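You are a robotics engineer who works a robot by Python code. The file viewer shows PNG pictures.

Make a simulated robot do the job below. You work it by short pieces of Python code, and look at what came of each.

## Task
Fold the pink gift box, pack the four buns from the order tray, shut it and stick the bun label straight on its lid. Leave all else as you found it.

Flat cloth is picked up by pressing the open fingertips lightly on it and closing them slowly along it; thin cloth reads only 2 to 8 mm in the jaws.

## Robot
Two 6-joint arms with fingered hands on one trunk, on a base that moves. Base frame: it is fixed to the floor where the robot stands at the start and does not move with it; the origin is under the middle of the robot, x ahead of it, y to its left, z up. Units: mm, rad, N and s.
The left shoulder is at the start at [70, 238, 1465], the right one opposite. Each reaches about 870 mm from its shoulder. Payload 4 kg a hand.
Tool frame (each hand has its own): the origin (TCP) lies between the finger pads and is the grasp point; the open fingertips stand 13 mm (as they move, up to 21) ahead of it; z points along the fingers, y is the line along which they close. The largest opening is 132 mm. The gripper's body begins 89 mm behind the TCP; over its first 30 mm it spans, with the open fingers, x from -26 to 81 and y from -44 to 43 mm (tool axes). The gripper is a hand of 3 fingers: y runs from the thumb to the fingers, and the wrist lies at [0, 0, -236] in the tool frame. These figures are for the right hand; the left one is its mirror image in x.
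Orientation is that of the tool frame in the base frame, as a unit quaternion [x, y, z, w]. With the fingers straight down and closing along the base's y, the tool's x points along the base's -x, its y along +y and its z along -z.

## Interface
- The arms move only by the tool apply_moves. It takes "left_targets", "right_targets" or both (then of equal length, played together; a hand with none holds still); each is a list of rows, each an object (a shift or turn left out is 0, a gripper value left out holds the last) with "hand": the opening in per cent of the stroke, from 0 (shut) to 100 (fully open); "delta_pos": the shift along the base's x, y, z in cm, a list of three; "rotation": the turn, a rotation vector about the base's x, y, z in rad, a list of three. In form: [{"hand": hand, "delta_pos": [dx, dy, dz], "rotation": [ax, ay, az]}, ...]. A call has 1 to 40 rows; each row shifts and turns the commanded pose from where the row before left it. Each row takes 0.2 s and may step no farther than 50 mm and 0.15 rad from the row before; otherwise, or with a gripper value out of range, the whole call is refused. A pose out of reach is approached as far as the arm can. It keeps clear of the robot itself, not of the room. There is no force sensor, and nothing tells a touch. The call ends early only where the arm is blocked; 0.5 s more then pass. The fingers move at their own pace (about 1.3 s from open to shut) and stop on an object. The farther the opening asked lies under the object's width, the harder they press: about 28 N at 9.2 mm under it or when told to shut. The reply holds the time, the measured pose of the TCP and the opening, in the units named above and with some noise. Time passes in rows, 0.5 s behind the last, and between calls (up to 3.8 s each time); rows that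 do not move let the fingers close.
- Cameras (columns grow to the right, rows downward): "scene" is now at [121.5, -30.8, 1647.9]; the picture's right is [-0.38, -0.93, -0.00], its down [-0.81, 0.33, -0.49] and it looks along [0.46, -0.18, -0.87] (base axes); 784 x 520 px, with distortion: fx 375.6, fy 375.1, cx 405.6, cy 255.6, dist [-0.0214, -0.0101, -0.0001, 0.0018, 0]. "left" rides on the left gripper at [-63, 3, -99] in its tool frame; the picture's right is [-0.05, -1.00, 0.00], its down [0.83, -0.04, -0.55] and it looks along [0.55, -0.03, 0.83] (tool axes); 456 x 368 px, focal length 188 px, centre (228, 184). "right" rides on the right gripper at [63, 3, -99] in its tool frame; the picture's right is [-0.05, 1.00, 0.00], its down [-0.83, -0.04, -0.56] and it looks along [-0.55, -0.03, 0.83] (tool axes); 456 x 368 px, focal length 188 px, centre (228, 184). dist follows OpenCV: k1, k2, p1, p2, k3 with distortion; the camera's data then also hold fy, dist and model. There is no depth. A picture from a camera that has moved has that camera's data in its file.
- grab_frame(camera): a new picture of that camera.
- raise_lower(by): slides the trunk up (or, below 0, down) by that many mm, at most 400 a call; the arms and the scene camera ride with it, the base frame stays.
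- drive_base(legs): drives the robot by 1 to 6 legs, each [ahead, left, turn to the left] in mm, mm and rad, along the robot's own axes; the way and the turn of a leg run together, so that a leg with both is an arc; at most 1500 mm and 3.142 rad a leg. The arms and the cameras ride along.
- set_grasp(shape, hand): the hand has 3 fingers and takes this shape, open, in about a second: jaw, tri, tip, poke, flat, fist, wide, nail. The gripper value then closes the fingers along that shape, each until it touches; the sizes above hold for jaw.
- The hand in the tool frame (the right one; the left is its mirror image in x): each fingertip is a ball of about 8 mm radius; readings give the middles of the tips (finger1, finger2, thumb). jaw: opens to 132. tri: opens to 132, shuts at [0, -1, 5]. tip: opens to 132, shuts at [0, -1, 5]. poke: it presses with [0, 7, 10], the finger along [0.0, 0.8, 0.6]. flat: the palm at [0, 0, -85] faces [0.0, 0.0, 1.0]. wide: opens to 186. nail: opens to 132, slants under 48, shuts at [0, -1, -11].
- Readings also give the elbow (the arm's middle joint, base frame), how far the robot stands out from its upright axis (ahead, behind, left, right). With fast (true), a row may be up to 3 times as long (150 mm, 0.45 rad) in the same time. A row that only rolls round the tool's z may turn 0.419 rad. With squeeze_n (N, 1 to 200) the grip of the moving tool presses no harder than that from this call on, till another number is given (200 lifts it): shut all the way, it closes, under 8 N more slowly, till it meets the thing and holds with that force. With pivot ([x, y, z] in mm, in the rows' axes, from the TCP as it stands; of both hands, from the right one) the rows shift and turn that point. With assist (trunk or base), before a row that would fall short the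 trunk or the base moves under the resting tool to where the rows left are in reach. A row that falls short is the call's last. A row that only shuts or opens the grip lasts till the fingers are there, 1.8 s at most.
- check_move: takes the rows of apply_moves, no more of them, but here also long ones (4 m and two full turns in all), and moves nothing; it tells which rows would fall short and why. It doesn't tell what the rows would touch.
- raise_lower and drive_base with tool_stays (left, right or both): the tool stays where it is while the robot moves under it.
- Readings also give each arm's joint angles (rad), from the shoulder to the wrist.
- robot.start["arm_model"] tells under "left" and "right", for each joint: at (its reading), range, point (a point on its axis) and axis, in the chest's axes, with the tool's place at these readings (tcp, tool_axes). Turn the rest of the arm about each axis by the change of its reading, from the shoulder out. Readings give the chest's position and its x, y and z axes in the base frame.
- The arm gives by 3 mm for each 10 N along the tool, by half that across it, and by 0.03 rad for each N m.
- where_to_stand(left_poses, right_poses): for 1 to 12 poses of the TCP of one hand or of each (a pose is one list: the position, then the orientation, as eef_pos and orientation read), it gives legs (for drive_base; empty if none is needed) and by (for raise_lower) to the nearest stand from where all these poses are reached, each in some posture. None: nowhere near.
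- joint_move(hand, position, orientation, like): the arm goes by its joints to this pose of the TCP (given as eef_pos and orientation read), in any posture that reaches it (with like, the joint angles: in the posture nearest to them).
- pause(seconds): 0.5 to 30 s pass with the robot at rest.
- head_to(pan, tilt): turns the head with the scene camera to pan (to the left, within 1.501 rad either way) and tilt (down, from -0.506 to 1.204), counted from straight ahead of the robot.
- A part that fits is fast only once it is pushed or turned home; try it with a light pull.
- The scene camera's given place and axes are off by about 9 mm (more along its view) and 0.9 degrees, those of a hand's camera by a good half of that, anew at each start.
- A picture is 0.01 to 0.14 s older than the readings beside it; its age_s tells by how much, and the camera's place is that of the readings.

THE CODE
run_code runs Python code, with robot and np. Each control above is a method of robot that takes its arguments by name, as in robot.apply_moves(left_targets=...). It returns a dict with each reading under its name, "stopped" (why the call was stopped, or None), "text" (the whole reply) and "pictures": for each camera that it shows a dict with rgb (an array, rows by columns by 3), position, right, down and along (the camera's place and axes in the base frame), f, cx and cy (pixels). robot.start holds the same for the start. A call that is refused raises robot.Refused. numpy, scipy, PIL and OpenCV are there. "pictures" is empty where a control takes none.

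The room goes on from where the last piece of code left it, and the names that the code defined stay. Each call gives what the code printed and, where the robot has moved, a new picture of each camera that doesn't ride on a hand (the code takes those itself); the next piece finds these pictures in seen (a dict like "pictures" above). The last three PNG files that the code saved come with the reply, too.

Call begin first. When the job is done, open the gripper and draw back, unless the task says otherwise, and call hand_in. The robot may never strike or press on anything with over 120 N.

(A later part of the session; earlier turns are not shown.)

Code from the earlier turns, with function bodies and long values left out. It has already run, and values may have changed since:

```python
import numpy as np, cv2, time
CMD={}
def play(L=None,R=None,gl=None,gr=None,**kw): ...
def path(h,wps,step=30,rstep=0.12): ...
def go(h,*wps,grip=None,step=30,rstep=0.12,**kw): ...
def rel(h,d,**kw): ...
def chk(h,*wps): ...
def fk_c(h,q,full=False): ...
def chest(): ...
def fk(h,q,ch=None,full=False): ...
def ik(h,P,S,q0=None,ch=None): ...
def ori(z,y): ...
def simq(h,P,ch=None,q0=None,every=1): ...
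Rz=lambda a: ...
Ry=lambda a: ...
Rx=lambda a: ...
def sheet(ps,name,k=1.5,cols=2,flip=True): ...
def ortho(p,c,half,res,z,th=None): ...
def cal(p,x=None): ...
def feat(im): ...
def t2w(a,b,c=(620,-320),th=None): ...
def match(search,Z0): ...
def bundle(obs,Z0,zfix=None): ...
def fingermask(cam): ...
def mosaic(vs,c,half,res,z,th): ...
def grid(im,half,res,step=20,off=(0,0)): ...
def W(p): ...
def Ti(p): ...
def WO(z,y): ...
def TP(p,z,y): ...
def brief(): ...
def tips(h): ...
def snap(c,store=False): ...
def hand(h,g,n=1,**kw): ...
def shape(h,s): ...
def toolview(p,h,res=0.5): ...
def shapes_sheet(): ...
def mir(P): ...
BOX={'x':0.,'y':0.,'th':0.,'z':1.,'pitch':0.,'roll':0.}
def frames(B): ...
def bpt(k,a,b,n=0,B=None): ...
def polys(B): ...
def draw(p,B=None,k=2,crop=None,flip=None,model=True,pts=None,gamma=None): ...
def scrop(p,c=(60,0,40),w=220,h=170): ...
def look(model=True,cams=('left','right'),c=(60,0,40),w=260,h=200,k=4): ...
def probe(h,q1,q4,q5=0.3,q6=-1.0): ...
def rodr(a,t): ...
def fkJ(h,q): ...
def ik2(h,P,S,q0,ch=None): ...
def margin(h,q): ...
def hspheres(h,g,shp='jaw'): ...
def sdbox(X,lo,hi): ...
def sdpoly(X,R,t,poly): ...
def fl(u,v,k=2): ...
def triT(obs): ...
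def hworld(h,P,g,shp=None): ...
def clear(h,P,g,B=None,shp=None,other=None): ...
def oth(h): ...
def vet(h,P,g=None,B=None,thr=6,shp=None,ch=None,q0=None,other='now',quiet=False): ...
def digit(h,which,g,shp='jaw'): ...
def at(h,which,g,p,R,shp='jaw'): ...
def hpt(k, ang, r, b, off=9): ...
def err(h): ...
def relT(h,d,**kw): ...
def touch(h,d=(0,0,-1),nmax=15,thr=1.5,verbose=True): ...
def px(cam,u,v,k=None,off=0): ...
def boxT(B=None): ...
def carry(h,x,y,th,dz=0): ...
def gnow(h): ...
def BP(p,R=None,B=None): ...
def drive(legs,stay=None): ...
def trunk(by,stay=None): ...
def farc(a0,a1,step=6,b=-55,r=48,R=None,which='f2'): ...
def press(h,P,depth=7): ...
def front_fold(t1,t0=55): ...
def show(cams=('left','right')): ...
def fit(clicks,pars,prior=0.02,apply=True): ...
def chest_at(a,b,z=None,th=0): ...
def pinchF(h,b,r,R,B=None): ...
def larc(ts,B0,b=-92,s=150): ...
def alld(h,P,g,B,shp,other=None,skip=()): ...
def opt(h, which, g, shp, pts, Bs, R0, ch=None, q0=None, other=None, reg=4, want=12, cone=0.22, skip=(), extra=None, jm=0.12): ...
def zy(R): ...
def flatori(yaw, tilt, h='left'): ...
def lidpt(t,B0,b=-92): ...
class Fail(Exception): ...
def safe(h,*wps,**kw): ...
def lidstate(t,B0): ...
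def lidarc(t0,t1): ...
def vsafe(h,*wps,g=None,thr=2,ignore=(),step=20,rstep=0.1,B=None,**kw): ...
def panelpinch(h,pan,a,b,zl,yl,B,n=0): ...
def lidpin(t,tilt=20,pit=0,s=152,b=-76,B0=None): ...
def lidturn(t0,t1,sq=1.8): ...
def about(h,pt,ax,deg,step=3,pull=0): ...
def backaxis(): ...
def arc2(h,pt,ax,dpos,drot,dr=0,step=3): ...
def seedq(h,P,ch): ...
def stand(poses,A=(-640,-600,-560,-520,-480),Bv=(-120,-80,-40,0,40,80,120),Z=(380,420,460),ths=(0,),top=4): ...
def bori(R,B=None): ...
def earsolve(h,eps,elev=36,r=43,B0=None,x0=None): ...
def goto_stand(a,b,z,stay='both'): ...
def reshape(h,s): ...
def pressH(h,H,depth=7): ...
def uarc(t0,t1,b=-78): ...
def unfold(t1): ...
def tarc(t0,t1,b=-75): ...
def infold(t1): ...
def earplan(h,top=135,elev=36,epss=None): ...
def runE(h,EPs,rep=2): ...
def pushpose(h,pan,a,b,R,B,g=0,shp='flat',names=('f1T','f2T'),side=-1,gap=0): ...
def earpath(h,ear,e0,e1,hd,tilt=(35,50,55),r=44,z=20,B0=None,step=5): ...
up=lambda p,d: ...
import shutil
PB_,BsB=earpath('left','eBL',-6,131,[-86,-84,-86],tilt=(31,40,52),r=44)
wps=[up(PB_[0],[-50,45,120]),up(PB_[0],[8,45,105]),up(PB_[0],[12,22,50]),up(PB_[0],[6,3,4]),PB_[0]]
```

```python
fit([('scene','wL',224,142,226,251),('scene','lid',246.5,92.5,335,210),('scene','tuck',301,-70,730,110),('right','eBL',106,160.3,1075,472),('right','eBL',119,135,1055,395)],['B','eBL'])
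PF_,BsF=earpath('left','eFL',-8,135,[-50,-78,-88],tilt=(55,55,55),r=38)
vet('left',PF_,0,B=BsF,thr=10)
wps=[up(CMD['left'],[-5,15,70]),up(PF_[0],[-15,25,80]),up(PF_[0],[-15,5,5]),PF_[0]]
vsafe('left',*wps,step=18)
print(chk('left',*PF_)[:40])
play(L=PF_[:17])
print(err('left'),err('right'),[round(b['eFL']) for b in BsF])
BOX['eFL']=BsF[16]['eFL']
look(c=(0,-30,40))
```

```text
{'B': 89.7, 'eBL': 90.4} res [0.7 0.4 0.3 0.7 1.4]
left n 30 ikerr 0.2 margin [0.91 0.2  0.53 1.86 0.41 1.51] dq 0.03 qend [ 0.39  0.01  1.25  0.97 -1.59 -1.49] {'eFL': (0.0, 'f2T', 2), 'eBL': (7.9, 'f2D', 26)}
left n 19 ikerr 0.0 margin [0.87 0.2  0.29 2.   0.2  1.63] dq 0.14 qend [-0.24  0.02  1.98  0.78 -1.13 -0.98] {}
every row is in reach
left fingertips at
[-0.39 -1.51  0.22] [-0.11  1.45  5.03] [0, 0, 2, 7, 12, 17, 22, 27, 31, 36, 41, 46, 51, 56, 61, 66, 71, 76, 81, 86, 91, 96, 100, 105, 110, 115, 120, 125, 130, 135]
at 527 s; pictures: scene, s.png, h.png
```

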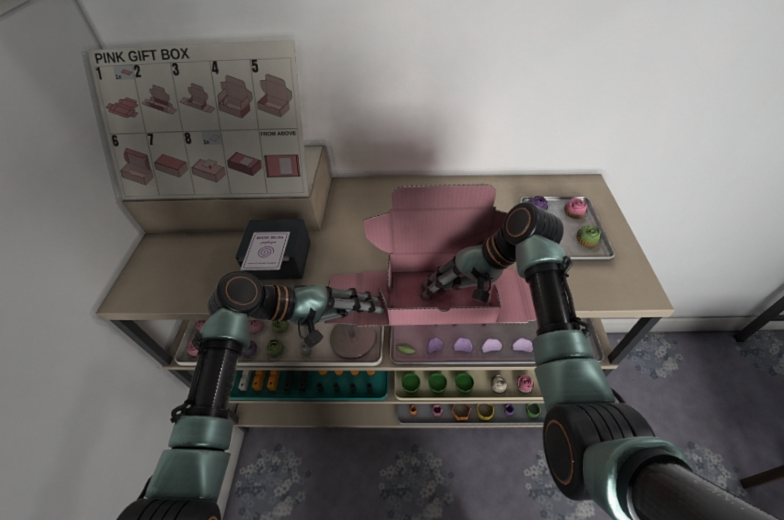

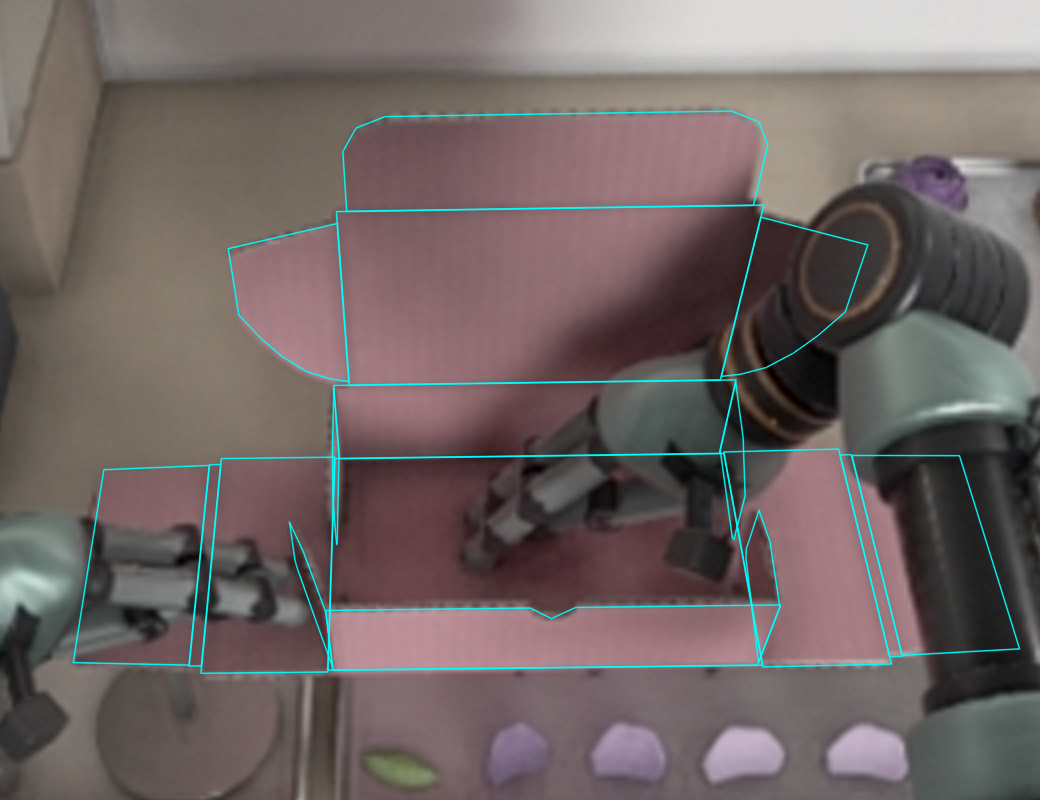

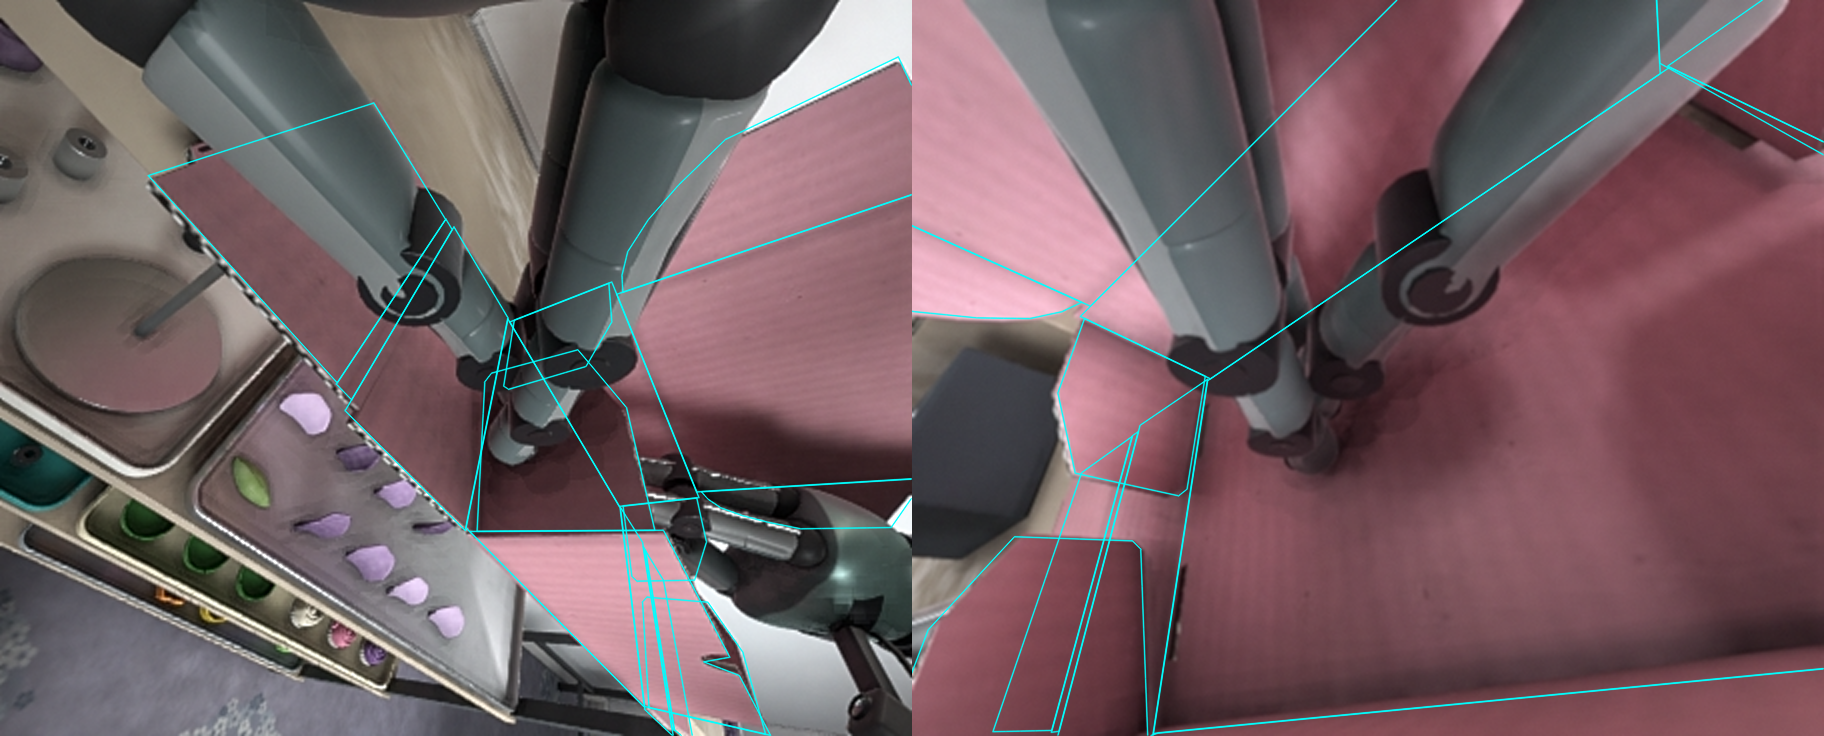

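```python
play(L=PF_[17:])
print(err('left'),err('right'))
BOX['eFL']=135
look(c=(0,-30,40),cams=())
shutil.copy('s.png','s0.png')
play(L=PF_[14:29][::-1])
BOX['eFL']=90
look(c=(0,-30,40))
```

```text
[-0.47 -1.38 -0.34] [-0.01  1.46  4.93]
at 534 s; pictures: scene, s0.png, s.png, h.png
```

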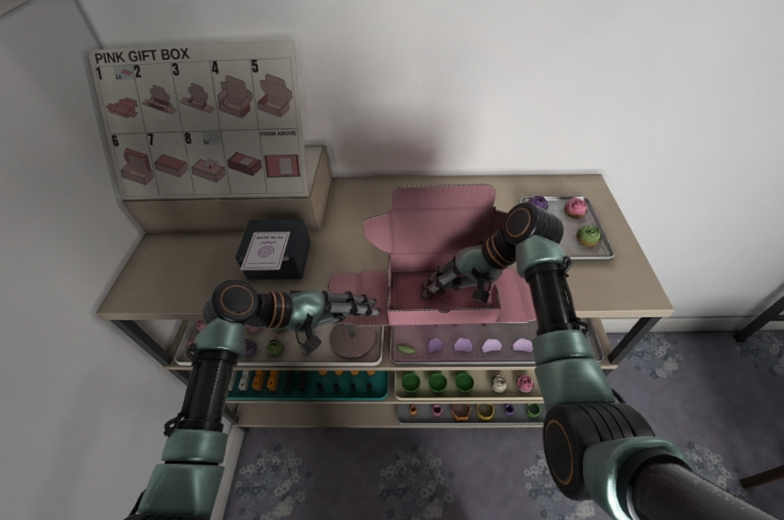

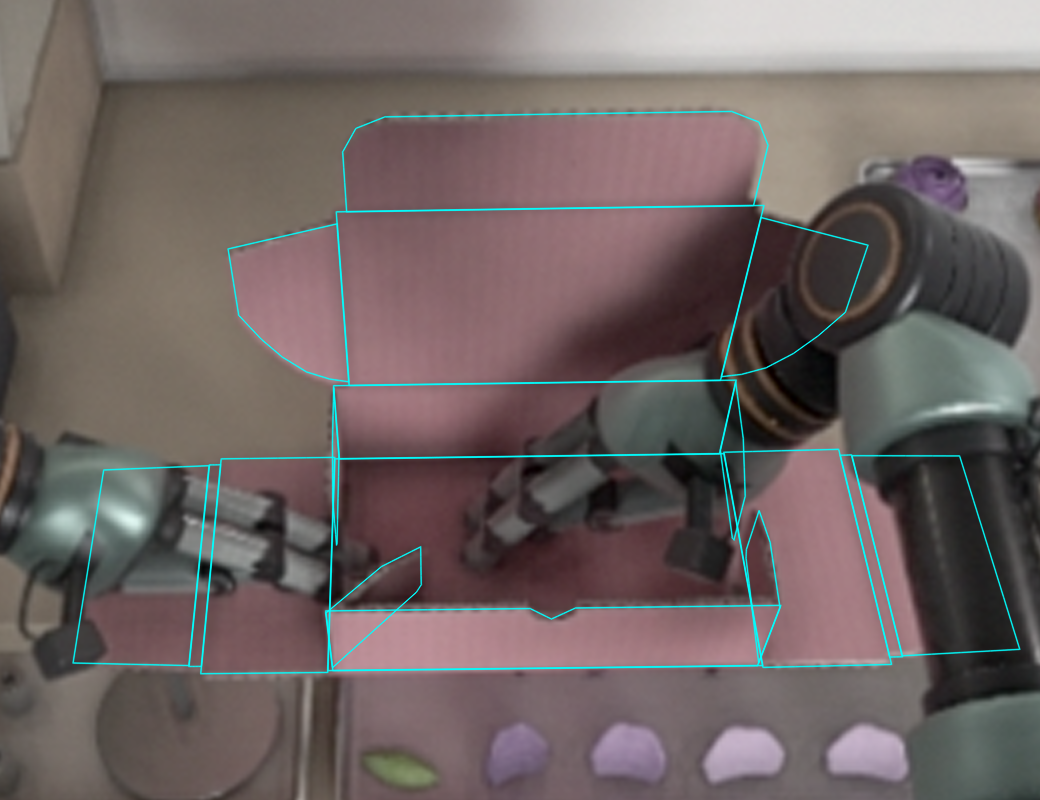

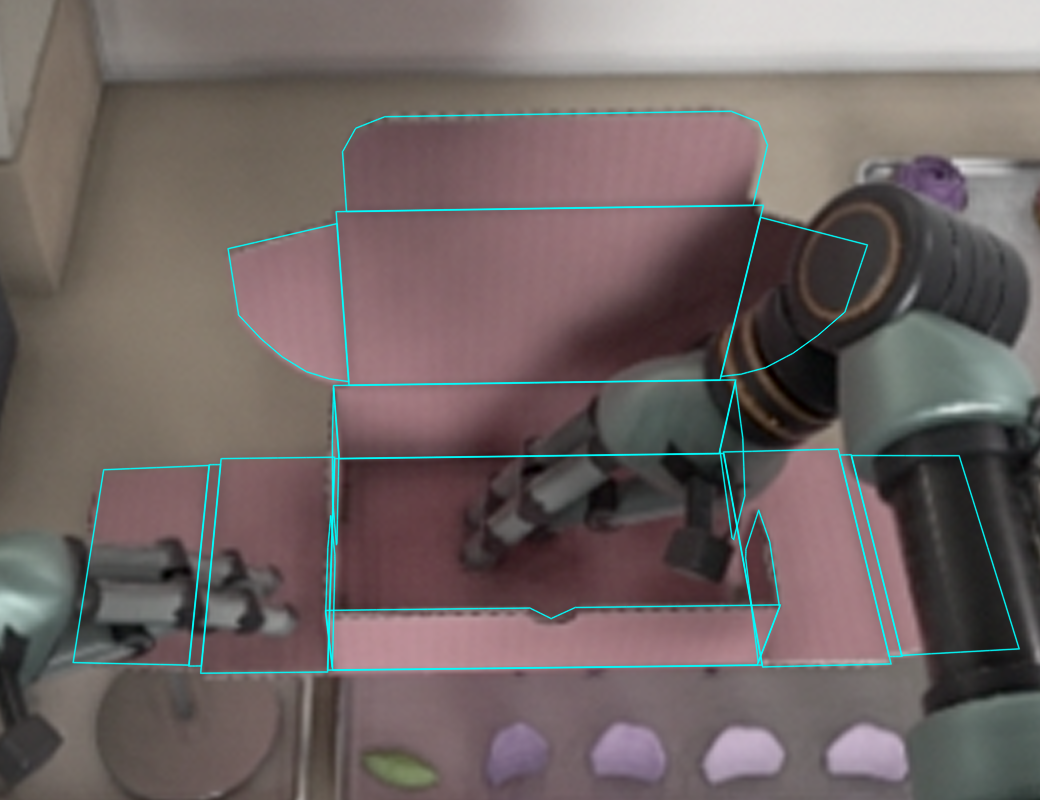

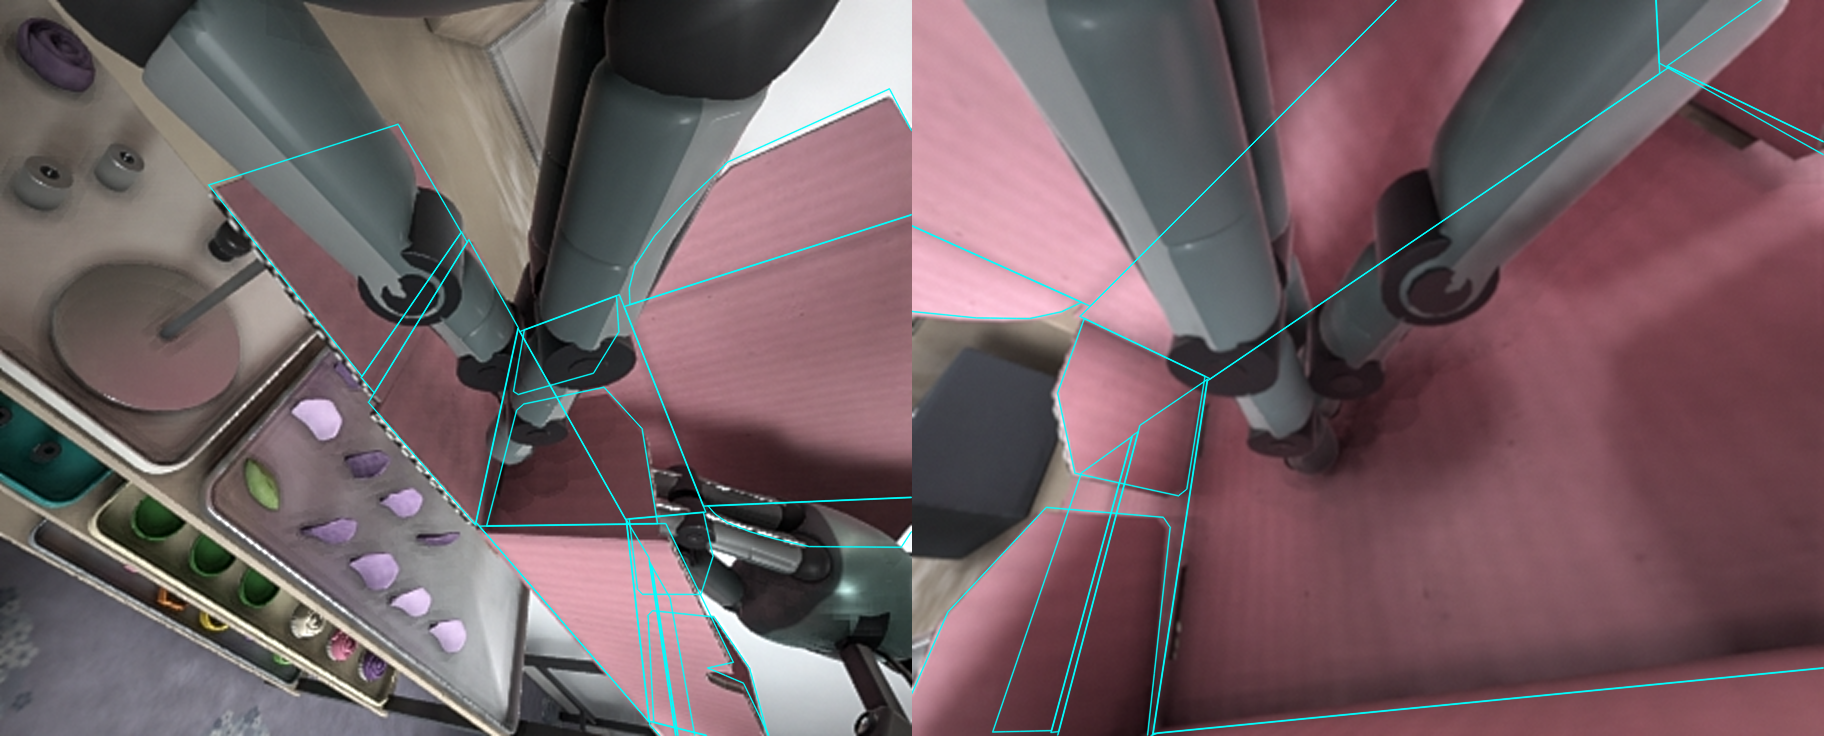

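```python
fit([('left','F',-123,100.3,669,536),('left','F',-113,0,712,677),('scene','F',-113,0,552,622),('scene','F',-123,100.3,326,614),('right','eFL',-106,160.3,1043,514)],['F','eFL'])
Rf=bori(flatori(-50,60))
PFp=[pushpose('left','F',-64-44,62,Rf,dict(BOX,F=f)) for f in (72,78,84,87,90,93)]
vsafe('left',up(CMD['left'],[-30,15,10]),up(PFp[0],[-25,45,0]),PFp[0],step=15)
vet('left',PFp,0,B=[dict(BOX,F=max(f,BOX['F'])) for f in (72,78,84,87,90,93)])
play(L=PFp[1:]);hand('left',None,2);print(err('left'),err('right'))
play(L=PFp[::-1])
BOX['F']=90
look(c=(0,-30,40))
```

```text
{'F': 82.2, 'eFL': 99.3} res [1.4 1.8 0.6 0.9 3. ]
left n 12 ikerr 0.1 margin [ 0.8  -0.1   0.45  1.82  0.63  1.8 ] dq 0.08 qend [-0.28 -0.29  1.99  0.64 -1.15 -1.15] {}
Traceback (most recent call last):
  File "code119", line 4, in <module>
    vsafe('left',up(CMD['left'],[-30,15,10]),up(PFp[0],[-25,45,0]),PFp[0],step=15)
    ~~~~~^^^^^^^^^^^^^^^^^^^^^^^^^^^^^^^^^^^^^^^^^^^^^^^^^^^^^^^^^^^^^^^^^^^^^^^^^
  File "code63", line 8, in vsafe
    return safe(h,*wps,grip=g,step=step,rstep=rstep,**kw)
  File "code58", line 6, in safe
    if not t.startswith('every'): raise Fail(h+' '+t[:400])
                                  ^^^^^^^^^^^^^^^^^^^^^^^^^
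Fail: left left hand would fall short: row 3 (row 3: the arm would meet the robot's body; short by 20.0 mm and 0.0 rad; the last pose is in reach with the trunk moved by 100.0 mm; with assist the robot looks for a place from which the rows are in reach)
left fingertips at the last pose, as now bent (base frame): [[348.0, -283.0, 887.0], [368.0, -269.0, 887.0], [350.0, -265.0, 897.0]]
at 534 s; pictures: scene
```

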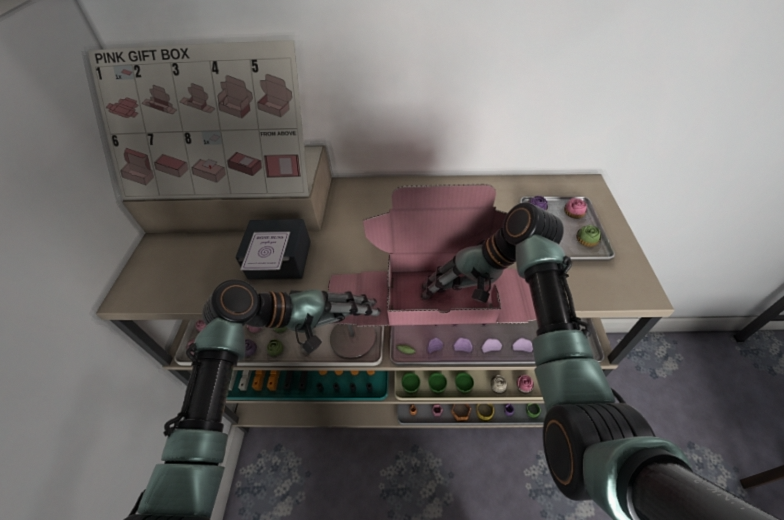

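```python
BOX.update(F=83,eFL=90)
Rf=bori(flatori(-68,62))
fs=(72,78,84,87,90,93)
PFp=[pushpose('left','F',-64-44,72,Rf,dict(BOX,F=f)) for f in fs]
vet('left',PFp,0,B=[dict(BOX,F=max(f,BOX['F'])) for f in fs])
vsafe('left',up(CMD['left'],[-30,15,10]),up(PFp[0],[-15,50,0]),PFp[0],step=15)
play(L=PFp[1:]);hand('left',None,2);print(err('left'),err('right'))
play(L=PFp[::-1])
BOX['F']=90
look(c=(0,-30,40))
```

```text
left n 6 ikerr 0.0 margin [1.06 0.15 0.7  1.89 0.67 1.75] dq 0.01 qend [-0.04 -0.04  1.79  0.96 -1.34 -1.23] {'F': (0.0, 'f2T', 2)}
left n 11 ikerr 0.1 margin [1.02 0.15 0.67 1.72 0.63 1.75] dq 0.05 qend [-0.09 -0.04  1.81  0.97 -1.32 -1.25] {}
[-1.61 -1.91 -1.06] [-0.09  1.25  4.93]
at 540 s; pictures: scene, s.png, h.png
```

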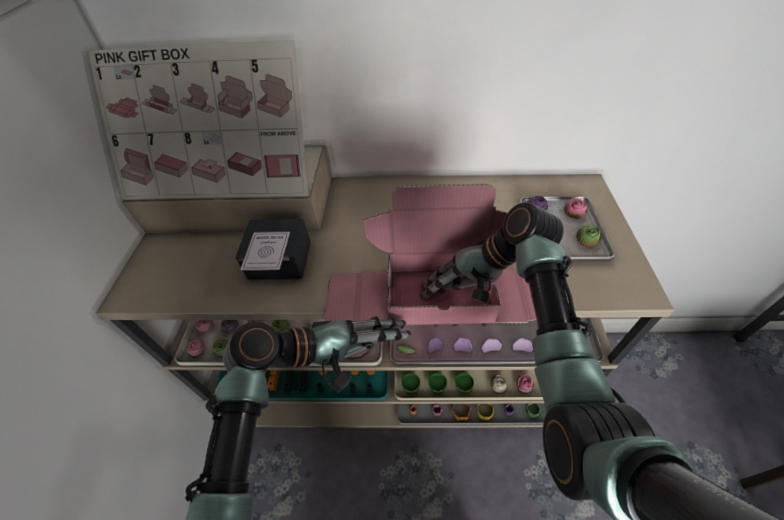

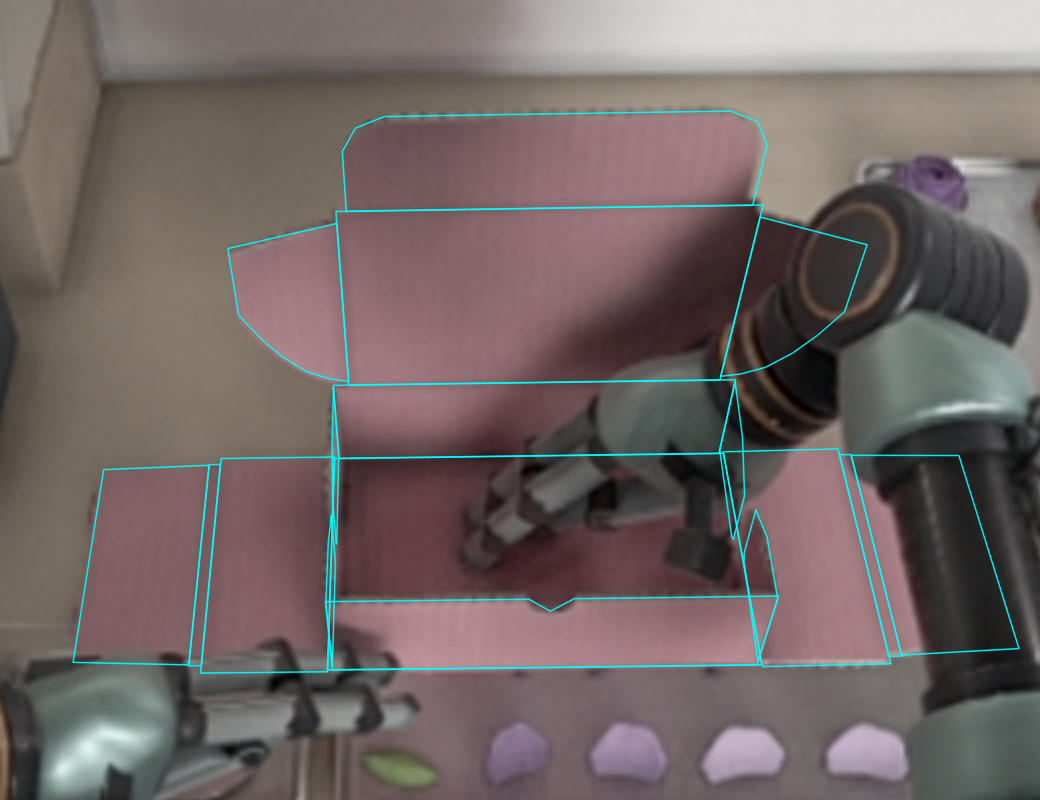

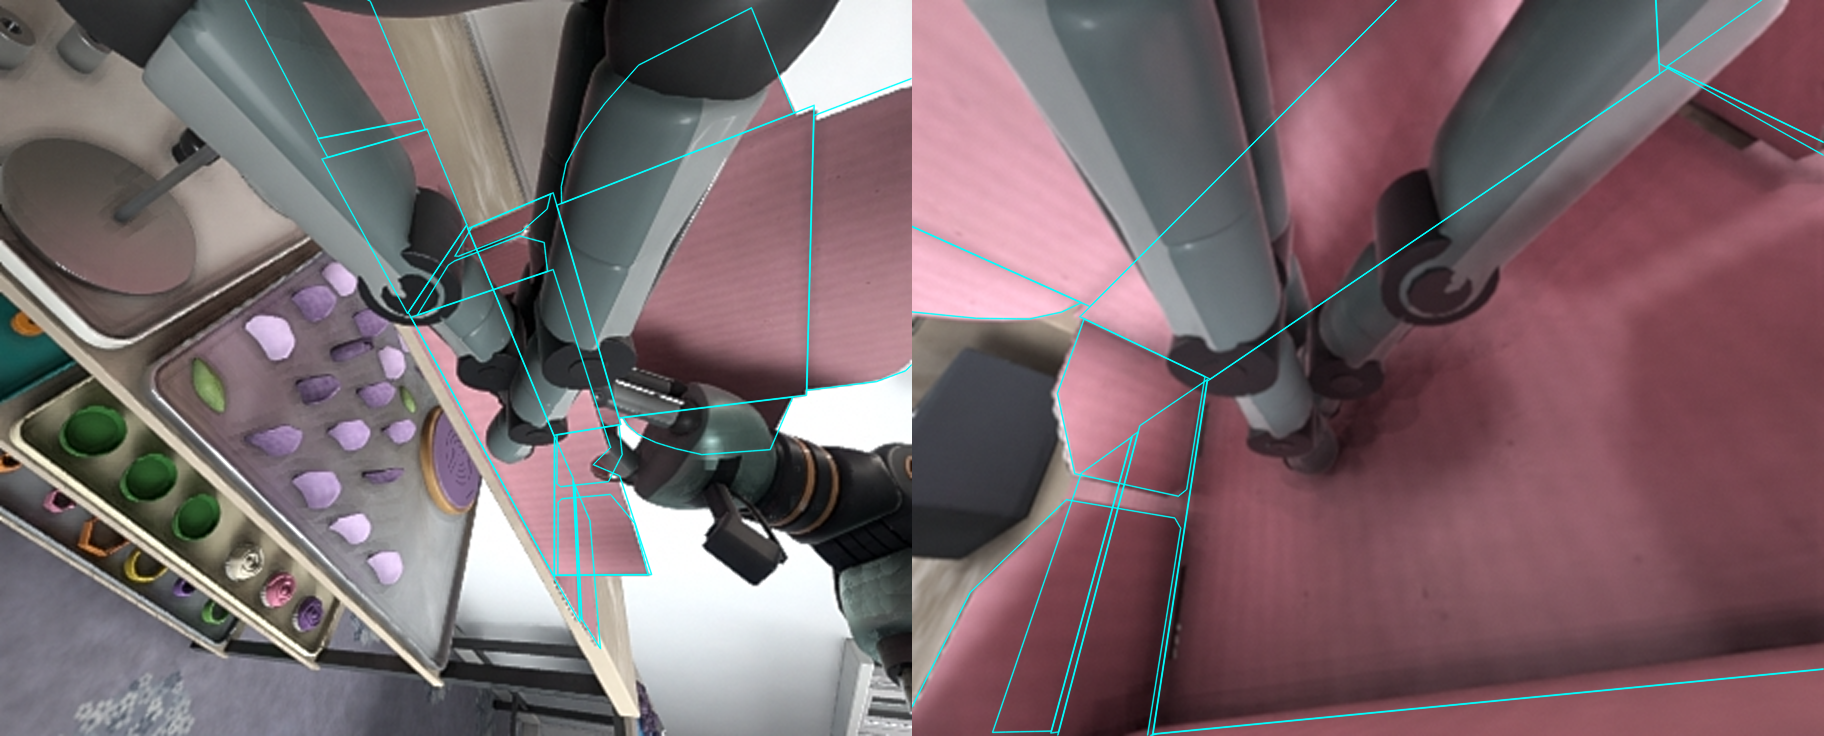

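```python
BOX.update(F=90.5,eFL=89)
Rf=bori(flatori(-58,65))
bs=(97,93,90,88,86.5,85.5)
PLp=[pushpose('left','lid',195,72,Rf,dict(BOX,B=f),side=1) for f in bs]
vet('left',PLp,0,B=[dict(BOX,B=min(f,BOX['B'])) for f in bs],thr=12)
vsafe('left',up(CMD['left'],[-10,30,70]),up(PLp[0],[-40,30,0]),PLp[0],step=18)
play(L=PLp[1:]);hand('left',None,2);print(err('left'),err('right'))
play(L=PLp[::-1]);relT('left',[-30,20,0])
BOX['B']=87
look(c=(0,-30,40))
```

```text
left n 6 ikerr 0.1 margin [1.36 0.1  0.8  1.99 0.74 2.  ] dq 0.03 qend [ 0.29 -0.07  1.62  0.87 -1.26 -1.01] {'lid': (0.0, 'f2T', 3), 'wL': (5.6, 'f2D', 3)}
left n 13 ikerr 0.0 margin [1.07 0.1  0.49 1.81 0.61 1.79] dq 0.05 qend [ 0.21 -0.08  1.71  0.86 -1.27 -1.  ] {}
[-0.29 -0.09 -1.19] [-0.    1.36  4.93]
at 549 s; pictures: scene, s.png, h.png
```

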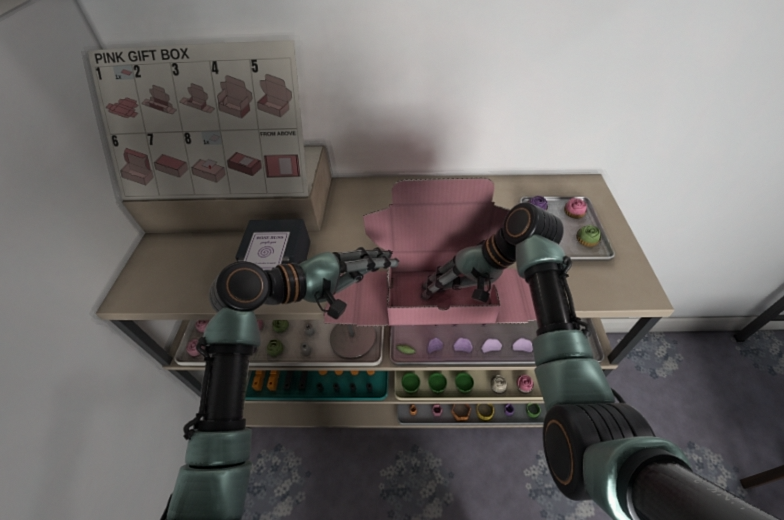

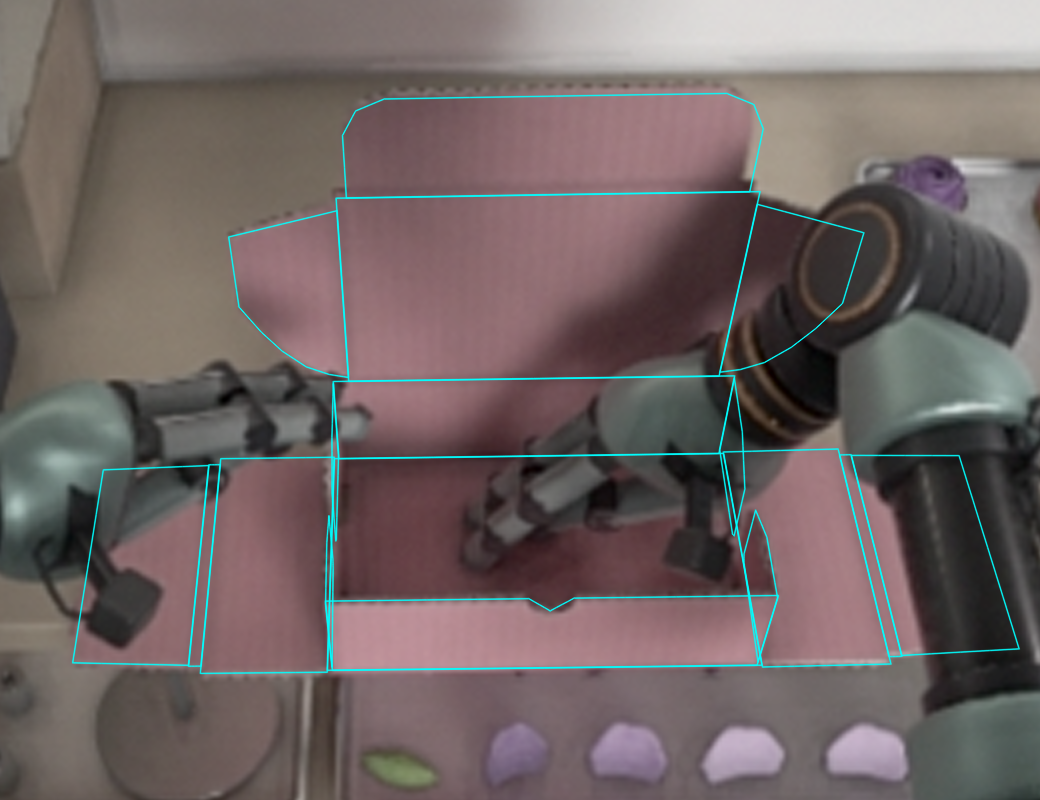

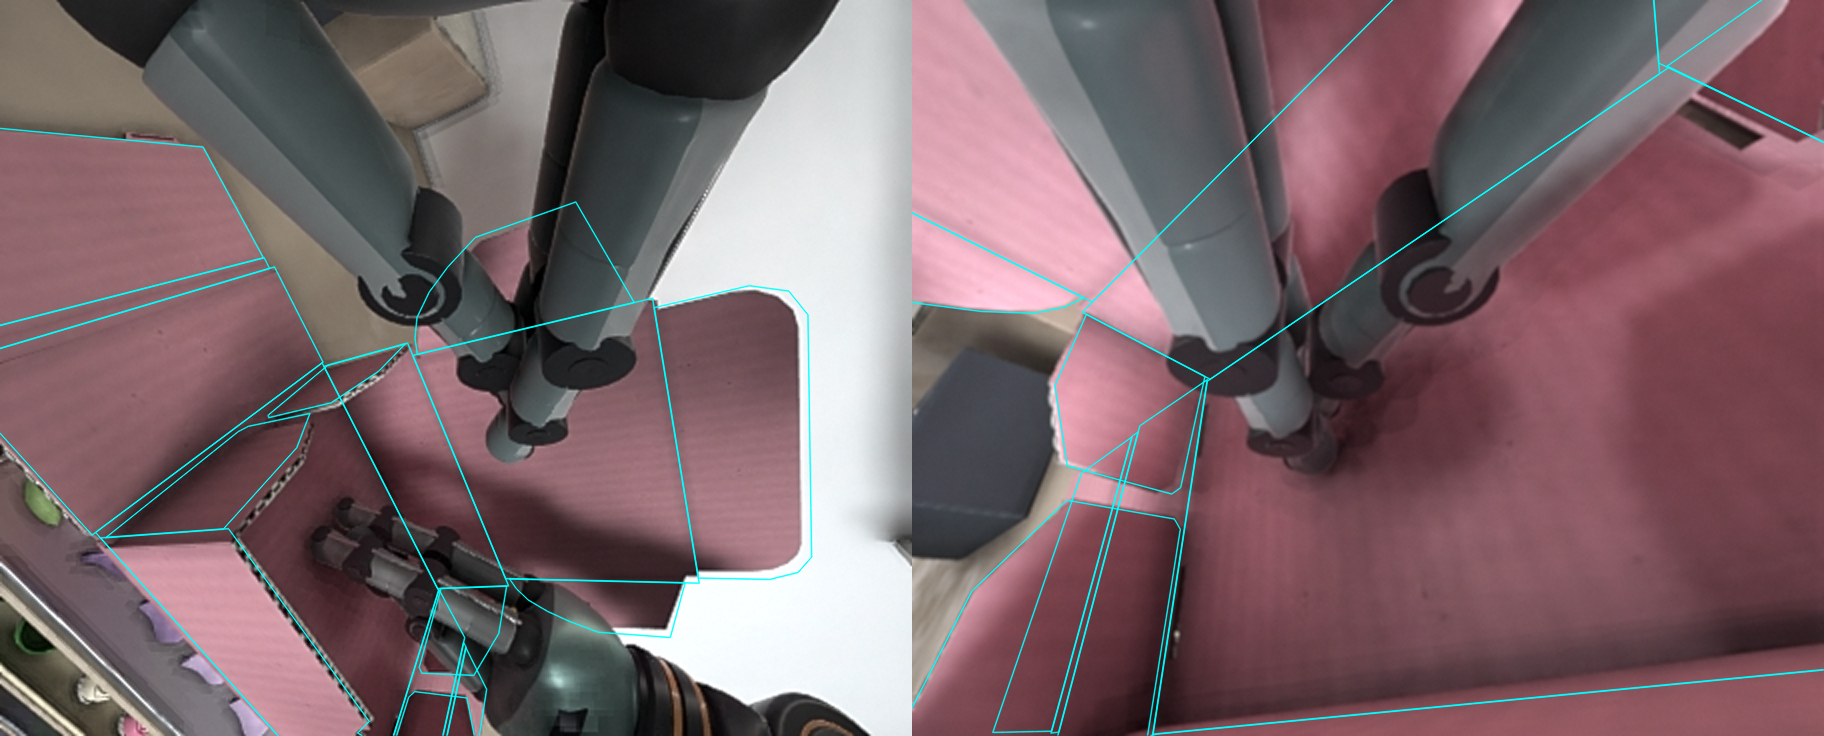

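```python
fit([('scene','wL',224,142,229,234),('scene','tuck',301,-70,728,86),('scene','tuck',301,70,385,93)],['B'])
def wallpath(h,S,ss,aa,hd,tl,r=50,B0=None):
    B0=B0 or BOX;k=1 if S=='L' else -1;P=[];Bs=[]
    for s,a,y,t in zip(ss,aa,hd,tl):
        B=dict(B0);B['s'+S]=s;R=bori(flatori(-k*y,t),B0)
        P.append(pushpose(h,'s'+S,a,k*(102.7+r),R,B));B=dict(B);B['s'+S]=max(s,B0['s'+S]);Bs.append(B)
    return P,Bs
def flappath(h,S,ph,aa,hd,tl,rr,s=90,B0=None):
    B0=B0 or BOX;k=1 if S=='L' else -1;P=[];Bs=[]
    for f,a,y,t,r in zip(ph,aa,hd,tl,rr):
        B=dict(B0);B.update({'s'+S:s,'p'+S:f/2,'i'+S:f/2});R=bori(flatori(y,t),B0)
        P.append(pushpose(h,'i'+S,a,k*(169+r),R,B));Bs.append(B)
    return P,Bs
I=np.interp
ss=np.arange(-10,91,5.)
P1,B1=wallpath('left','L',ss,I(ss,[-10,10,40,90],[-59,-59,-40,-28]),I(ss,[-10,10,45,90],[62,62,72,80]),I(ss,[-10,10,45,90],[95,95,85,75]))
vet('left',P1,0,B=B1,thr=12)
for i in (0,2,3,4,6,8): print(ss[i],{k:(round(v[0],1),v[1]) for k,v in clear('left',P1[i],0,B1[i]).items() if v[0]<8})
ph=np.arange(0,101,5.)
P2,B2=flappath('left','L',ph,ph*0-28,ph*0-82,I(ph,[0,45,100],[75,62,42]),ph*0+34)
vet('left',P2,0,B=B2,thr=12)
ph3=np.arange(100,183,4.)
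P3,B3=flappath('right','L',ph3,ph3*0+20,ph3*0+80,I(ph3,[100,180],[40,45]),I(ph3,[100,180],[38,38]))
vet('right',P3,0,B=B3,thr=15,other=[hworld('left',P2[-1],0,'flat'),hworld('left',P1[-1],0,'flat')])
```

```text
{'B': 86.1} res [0.3 0.8 0.3]
left n 21 ikerr 0.2 margin [1.26 0.31 0.5  0.85 0.57 0.81] dq 0.05 qend [ 0.29  0.13  1.21  1.44 -1.43 -1.6 ] {'table': (1.8, 'f2T', 6), 'sL': (-1.1, 'f2D', 2), 'pL': (-1.7, 'f2D', 2), 'iL': (-2.5, 'f2D', 2), 'eFL': (2.0, 'f1T', 20)}
-10.0 {'table': (4.4, 'f2T'), 'pL': (7.7, 'f2D'), 'iL': (6.9, 'f2M')}
0.0 {'table': (4.4, 'f2T'), 'sL': (-1.1, 'f2D'), 'pL': (-1.7, 'f2D'), 'iL': (-2.5, 'f2D')}
5.0 {'table': (4.4, 'f2T'), 'sL': (0.3, 'f2D'), 'pL': (0.2, 'f2D'), 'iL': (-0.0, 'f2D')}
10.0 {'table': (4.4, 'f2T'), 'sL': (1.1, 'f1T'), 'pL': (1.8, 'f2D'), 'iL': (2.1, 'f2D')}
20.0 {'table': (1.8, 'f2T'), 'sL': (-0.0, 'f1T'), 'pL': (4.1, 'f2D'), 'iL': (5.1, 'f2D')}
30.0 {'sL': (0.0, 'f1T'), 'pL': (3.6, 'f1D'), 'iL': (5.9, 'f1D')}
left n 21 ikerr 0.2 margin [1.46 0.05 0.95 1.42 0.26 1.54] dq 0.05 qend [ 0.37 -0.15  1.56  0.59 -1.75 -1.22] {'iL': (-0.0, 'f2T', 19), 'pL': (9.8, 'thD', 20)}
right n 21 ikerr 0.0 margin [1.63 0.05 0.87 2.23 0.33 1.69] dq 0.01 qend [ 0.48 -0.15  1.22  0.63 -1.5  -1.32] {'iL': (-0.0, 'f1T', 20), 'other': (8.6, 'f1T', 0), 'eBL': (3.2, 'f1T', 20), 'sL': (6.0, 'f1T', 20), 'eFL': (9.2, 'f1T', 20), 'base': (13.3, 'f1T', 20), 'F': (14.3, 'cam', 20)}
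at 549 s; pictures: none, as the robot has not moved
```

```python
P1,B1=wallpath('left','L',ss,I(ss,[-10,22,50,90],[-61,-61,-40,-28]),I(ss,[-10,20,50,90],[62,62,72,80]),I(ss,[-10,10,45,90],[95,95,85,75]))
vet('left',P1,0,B=B1,thr=12)
print([round(clear('left',p,0,b)['table'][0]) for p,b in zip(P1,B1)])
wps=[up(CMD['left'],[-90,50,-20]),up(P1[0],[-65,20,70]),up(P1[0],[-45,10,-3]),up(P1[0],[0,0,-3])]
vsafe('left',*wps,step=20)
brief();print(tips('left'))
look(c=(0,-30,40))
```

```text
left n 21 ikerr 0.2 margin [1.21 0.31 0.51 0.85 0.57 0.81] dq 0.07 qend [ 0.29  0.13  1.21  1.44 -1.43 -1.6 ] {'table': (6.4, 'f2T', 4), 'sL': (-1.1, 'f2D', 2), 'pL': (-1.7, 'f2D', 2), 'iL': (-2.5, 'f2D', 2), 'eFL': (2.0, 'f1T', 20)}
[6, 6, 6, 6, 6, 7, 8, 9, 10, 12, 16, 17, 16, 15, 13, 13, 13, 14, 15, 16, 17]
left n 19 ikerr 0.1 margin [0.9  0.2  0.45 0.81 0.71 0.8 ] dq 0.18 qend [ 0.15  0.13  0.83  2.01 -1.3  -2.2 ] {}
l [-136.3  126.6  -46.2] z [ 0.48 -0.88  0.09] y [-0.04  0.08  1.  ] w 0.0 err [-0.3 -0.5  0. ] 0.004 j [ 0.14  0.13  0.86  2.02 -1.3  -2.2 ]
r [-62.5 -37.3   8.6] z [ 0.06  0.58 -0.81] y [0.08 0.81 0.58] w 0.0 err [-0.   1.5  4.9] 0.012 j [ 0.48 -0.09  1.29  0.54 -1.65 -1.35]
[[-140.46  109.48  -21.41]
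 [-118.78  120.26  -22.1 ]
 [-137.27  130.03  -20.61]]
at 553 s; pictures: scene, s.png, h.png
```

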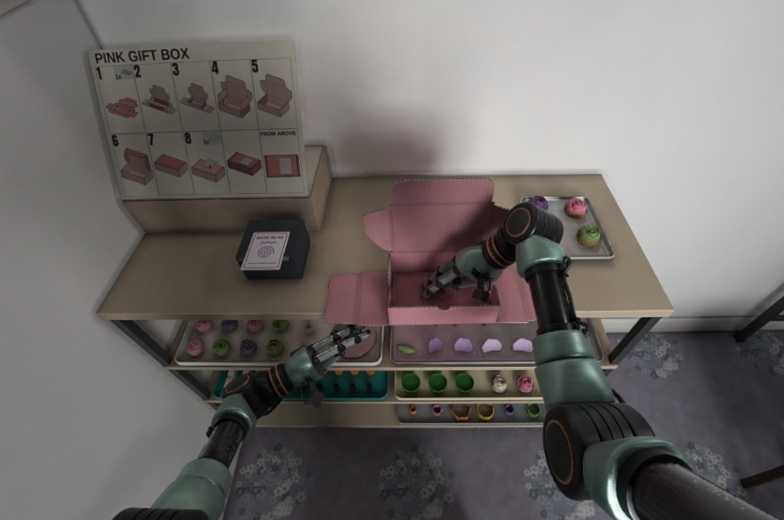

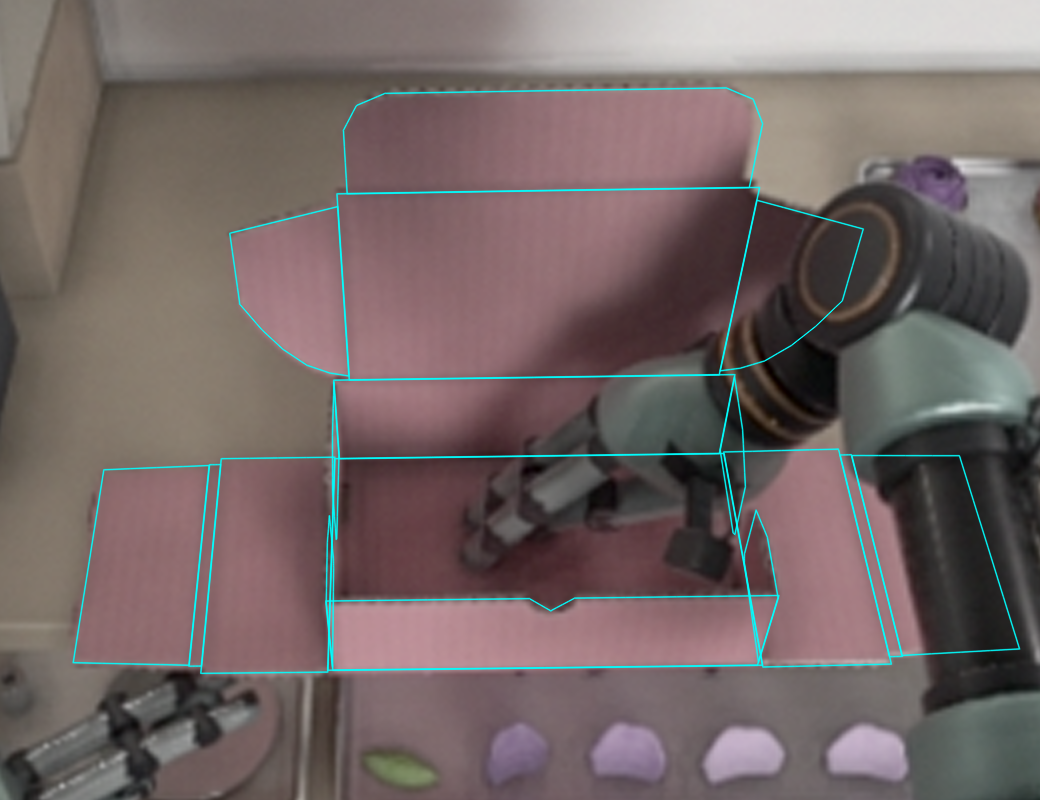

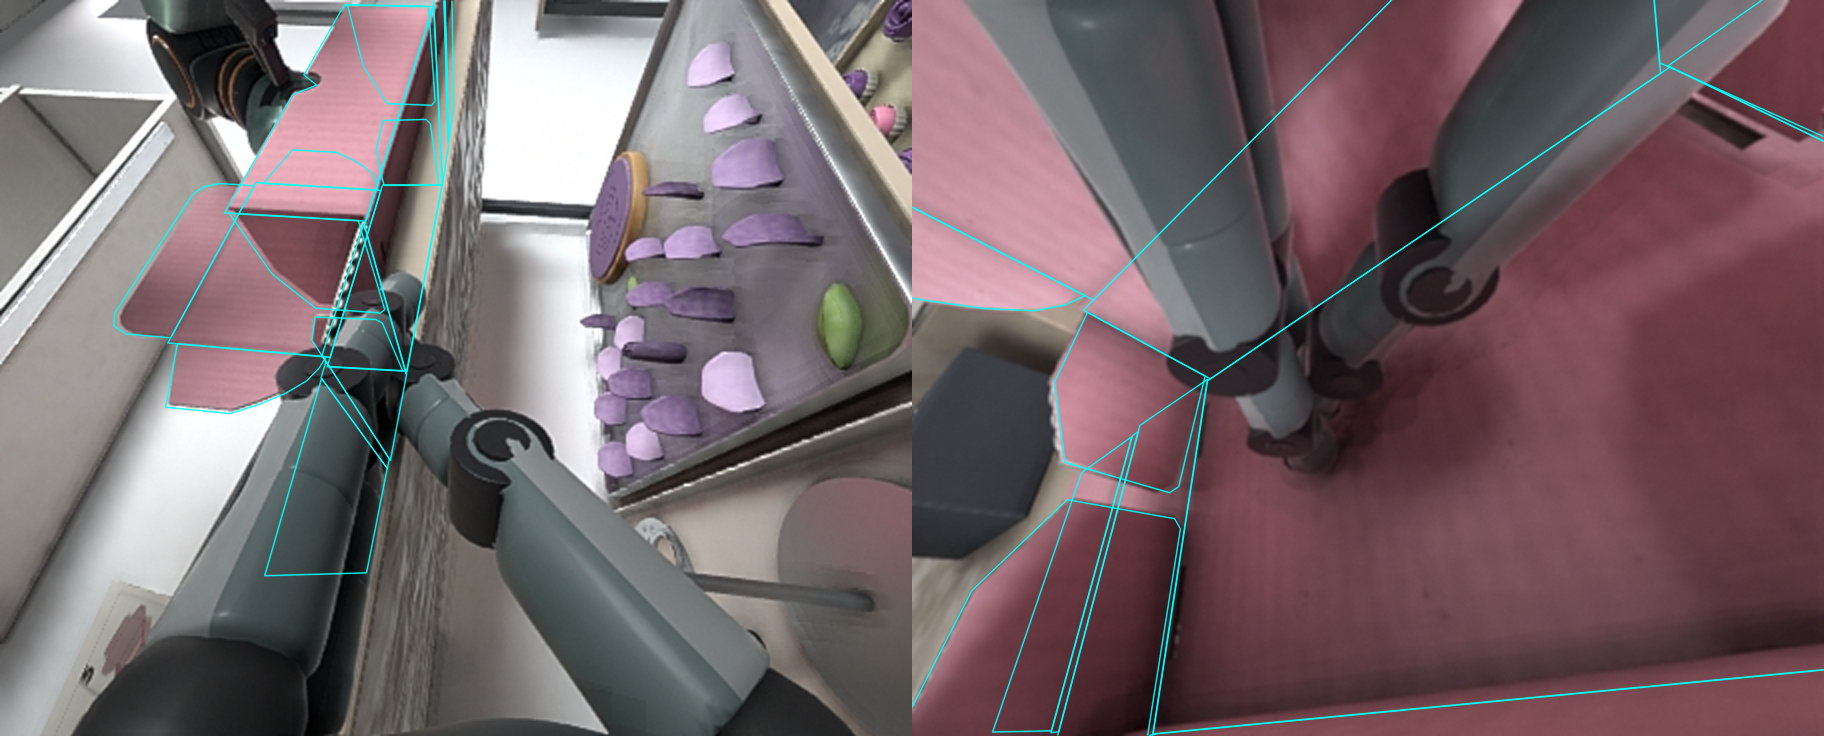

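```python
print(chk('left',*P1)[:40])
play(L=P1[:6]);print(err('left'),err('right'))
play(L=P1[6:12]);print(err('left'),err('right'))
BOX['sL']=45
look(c=(0,-30,40))
```

```text
every row is in reach
left fingertips at
[-1.17  0.42 -0.45] [0.08 1.57 4.93]
[ 0.04 -1.8   0.02] [-0.12  0.44  3.63]
at 556 s; pictures: scene, s.png, h.png
```

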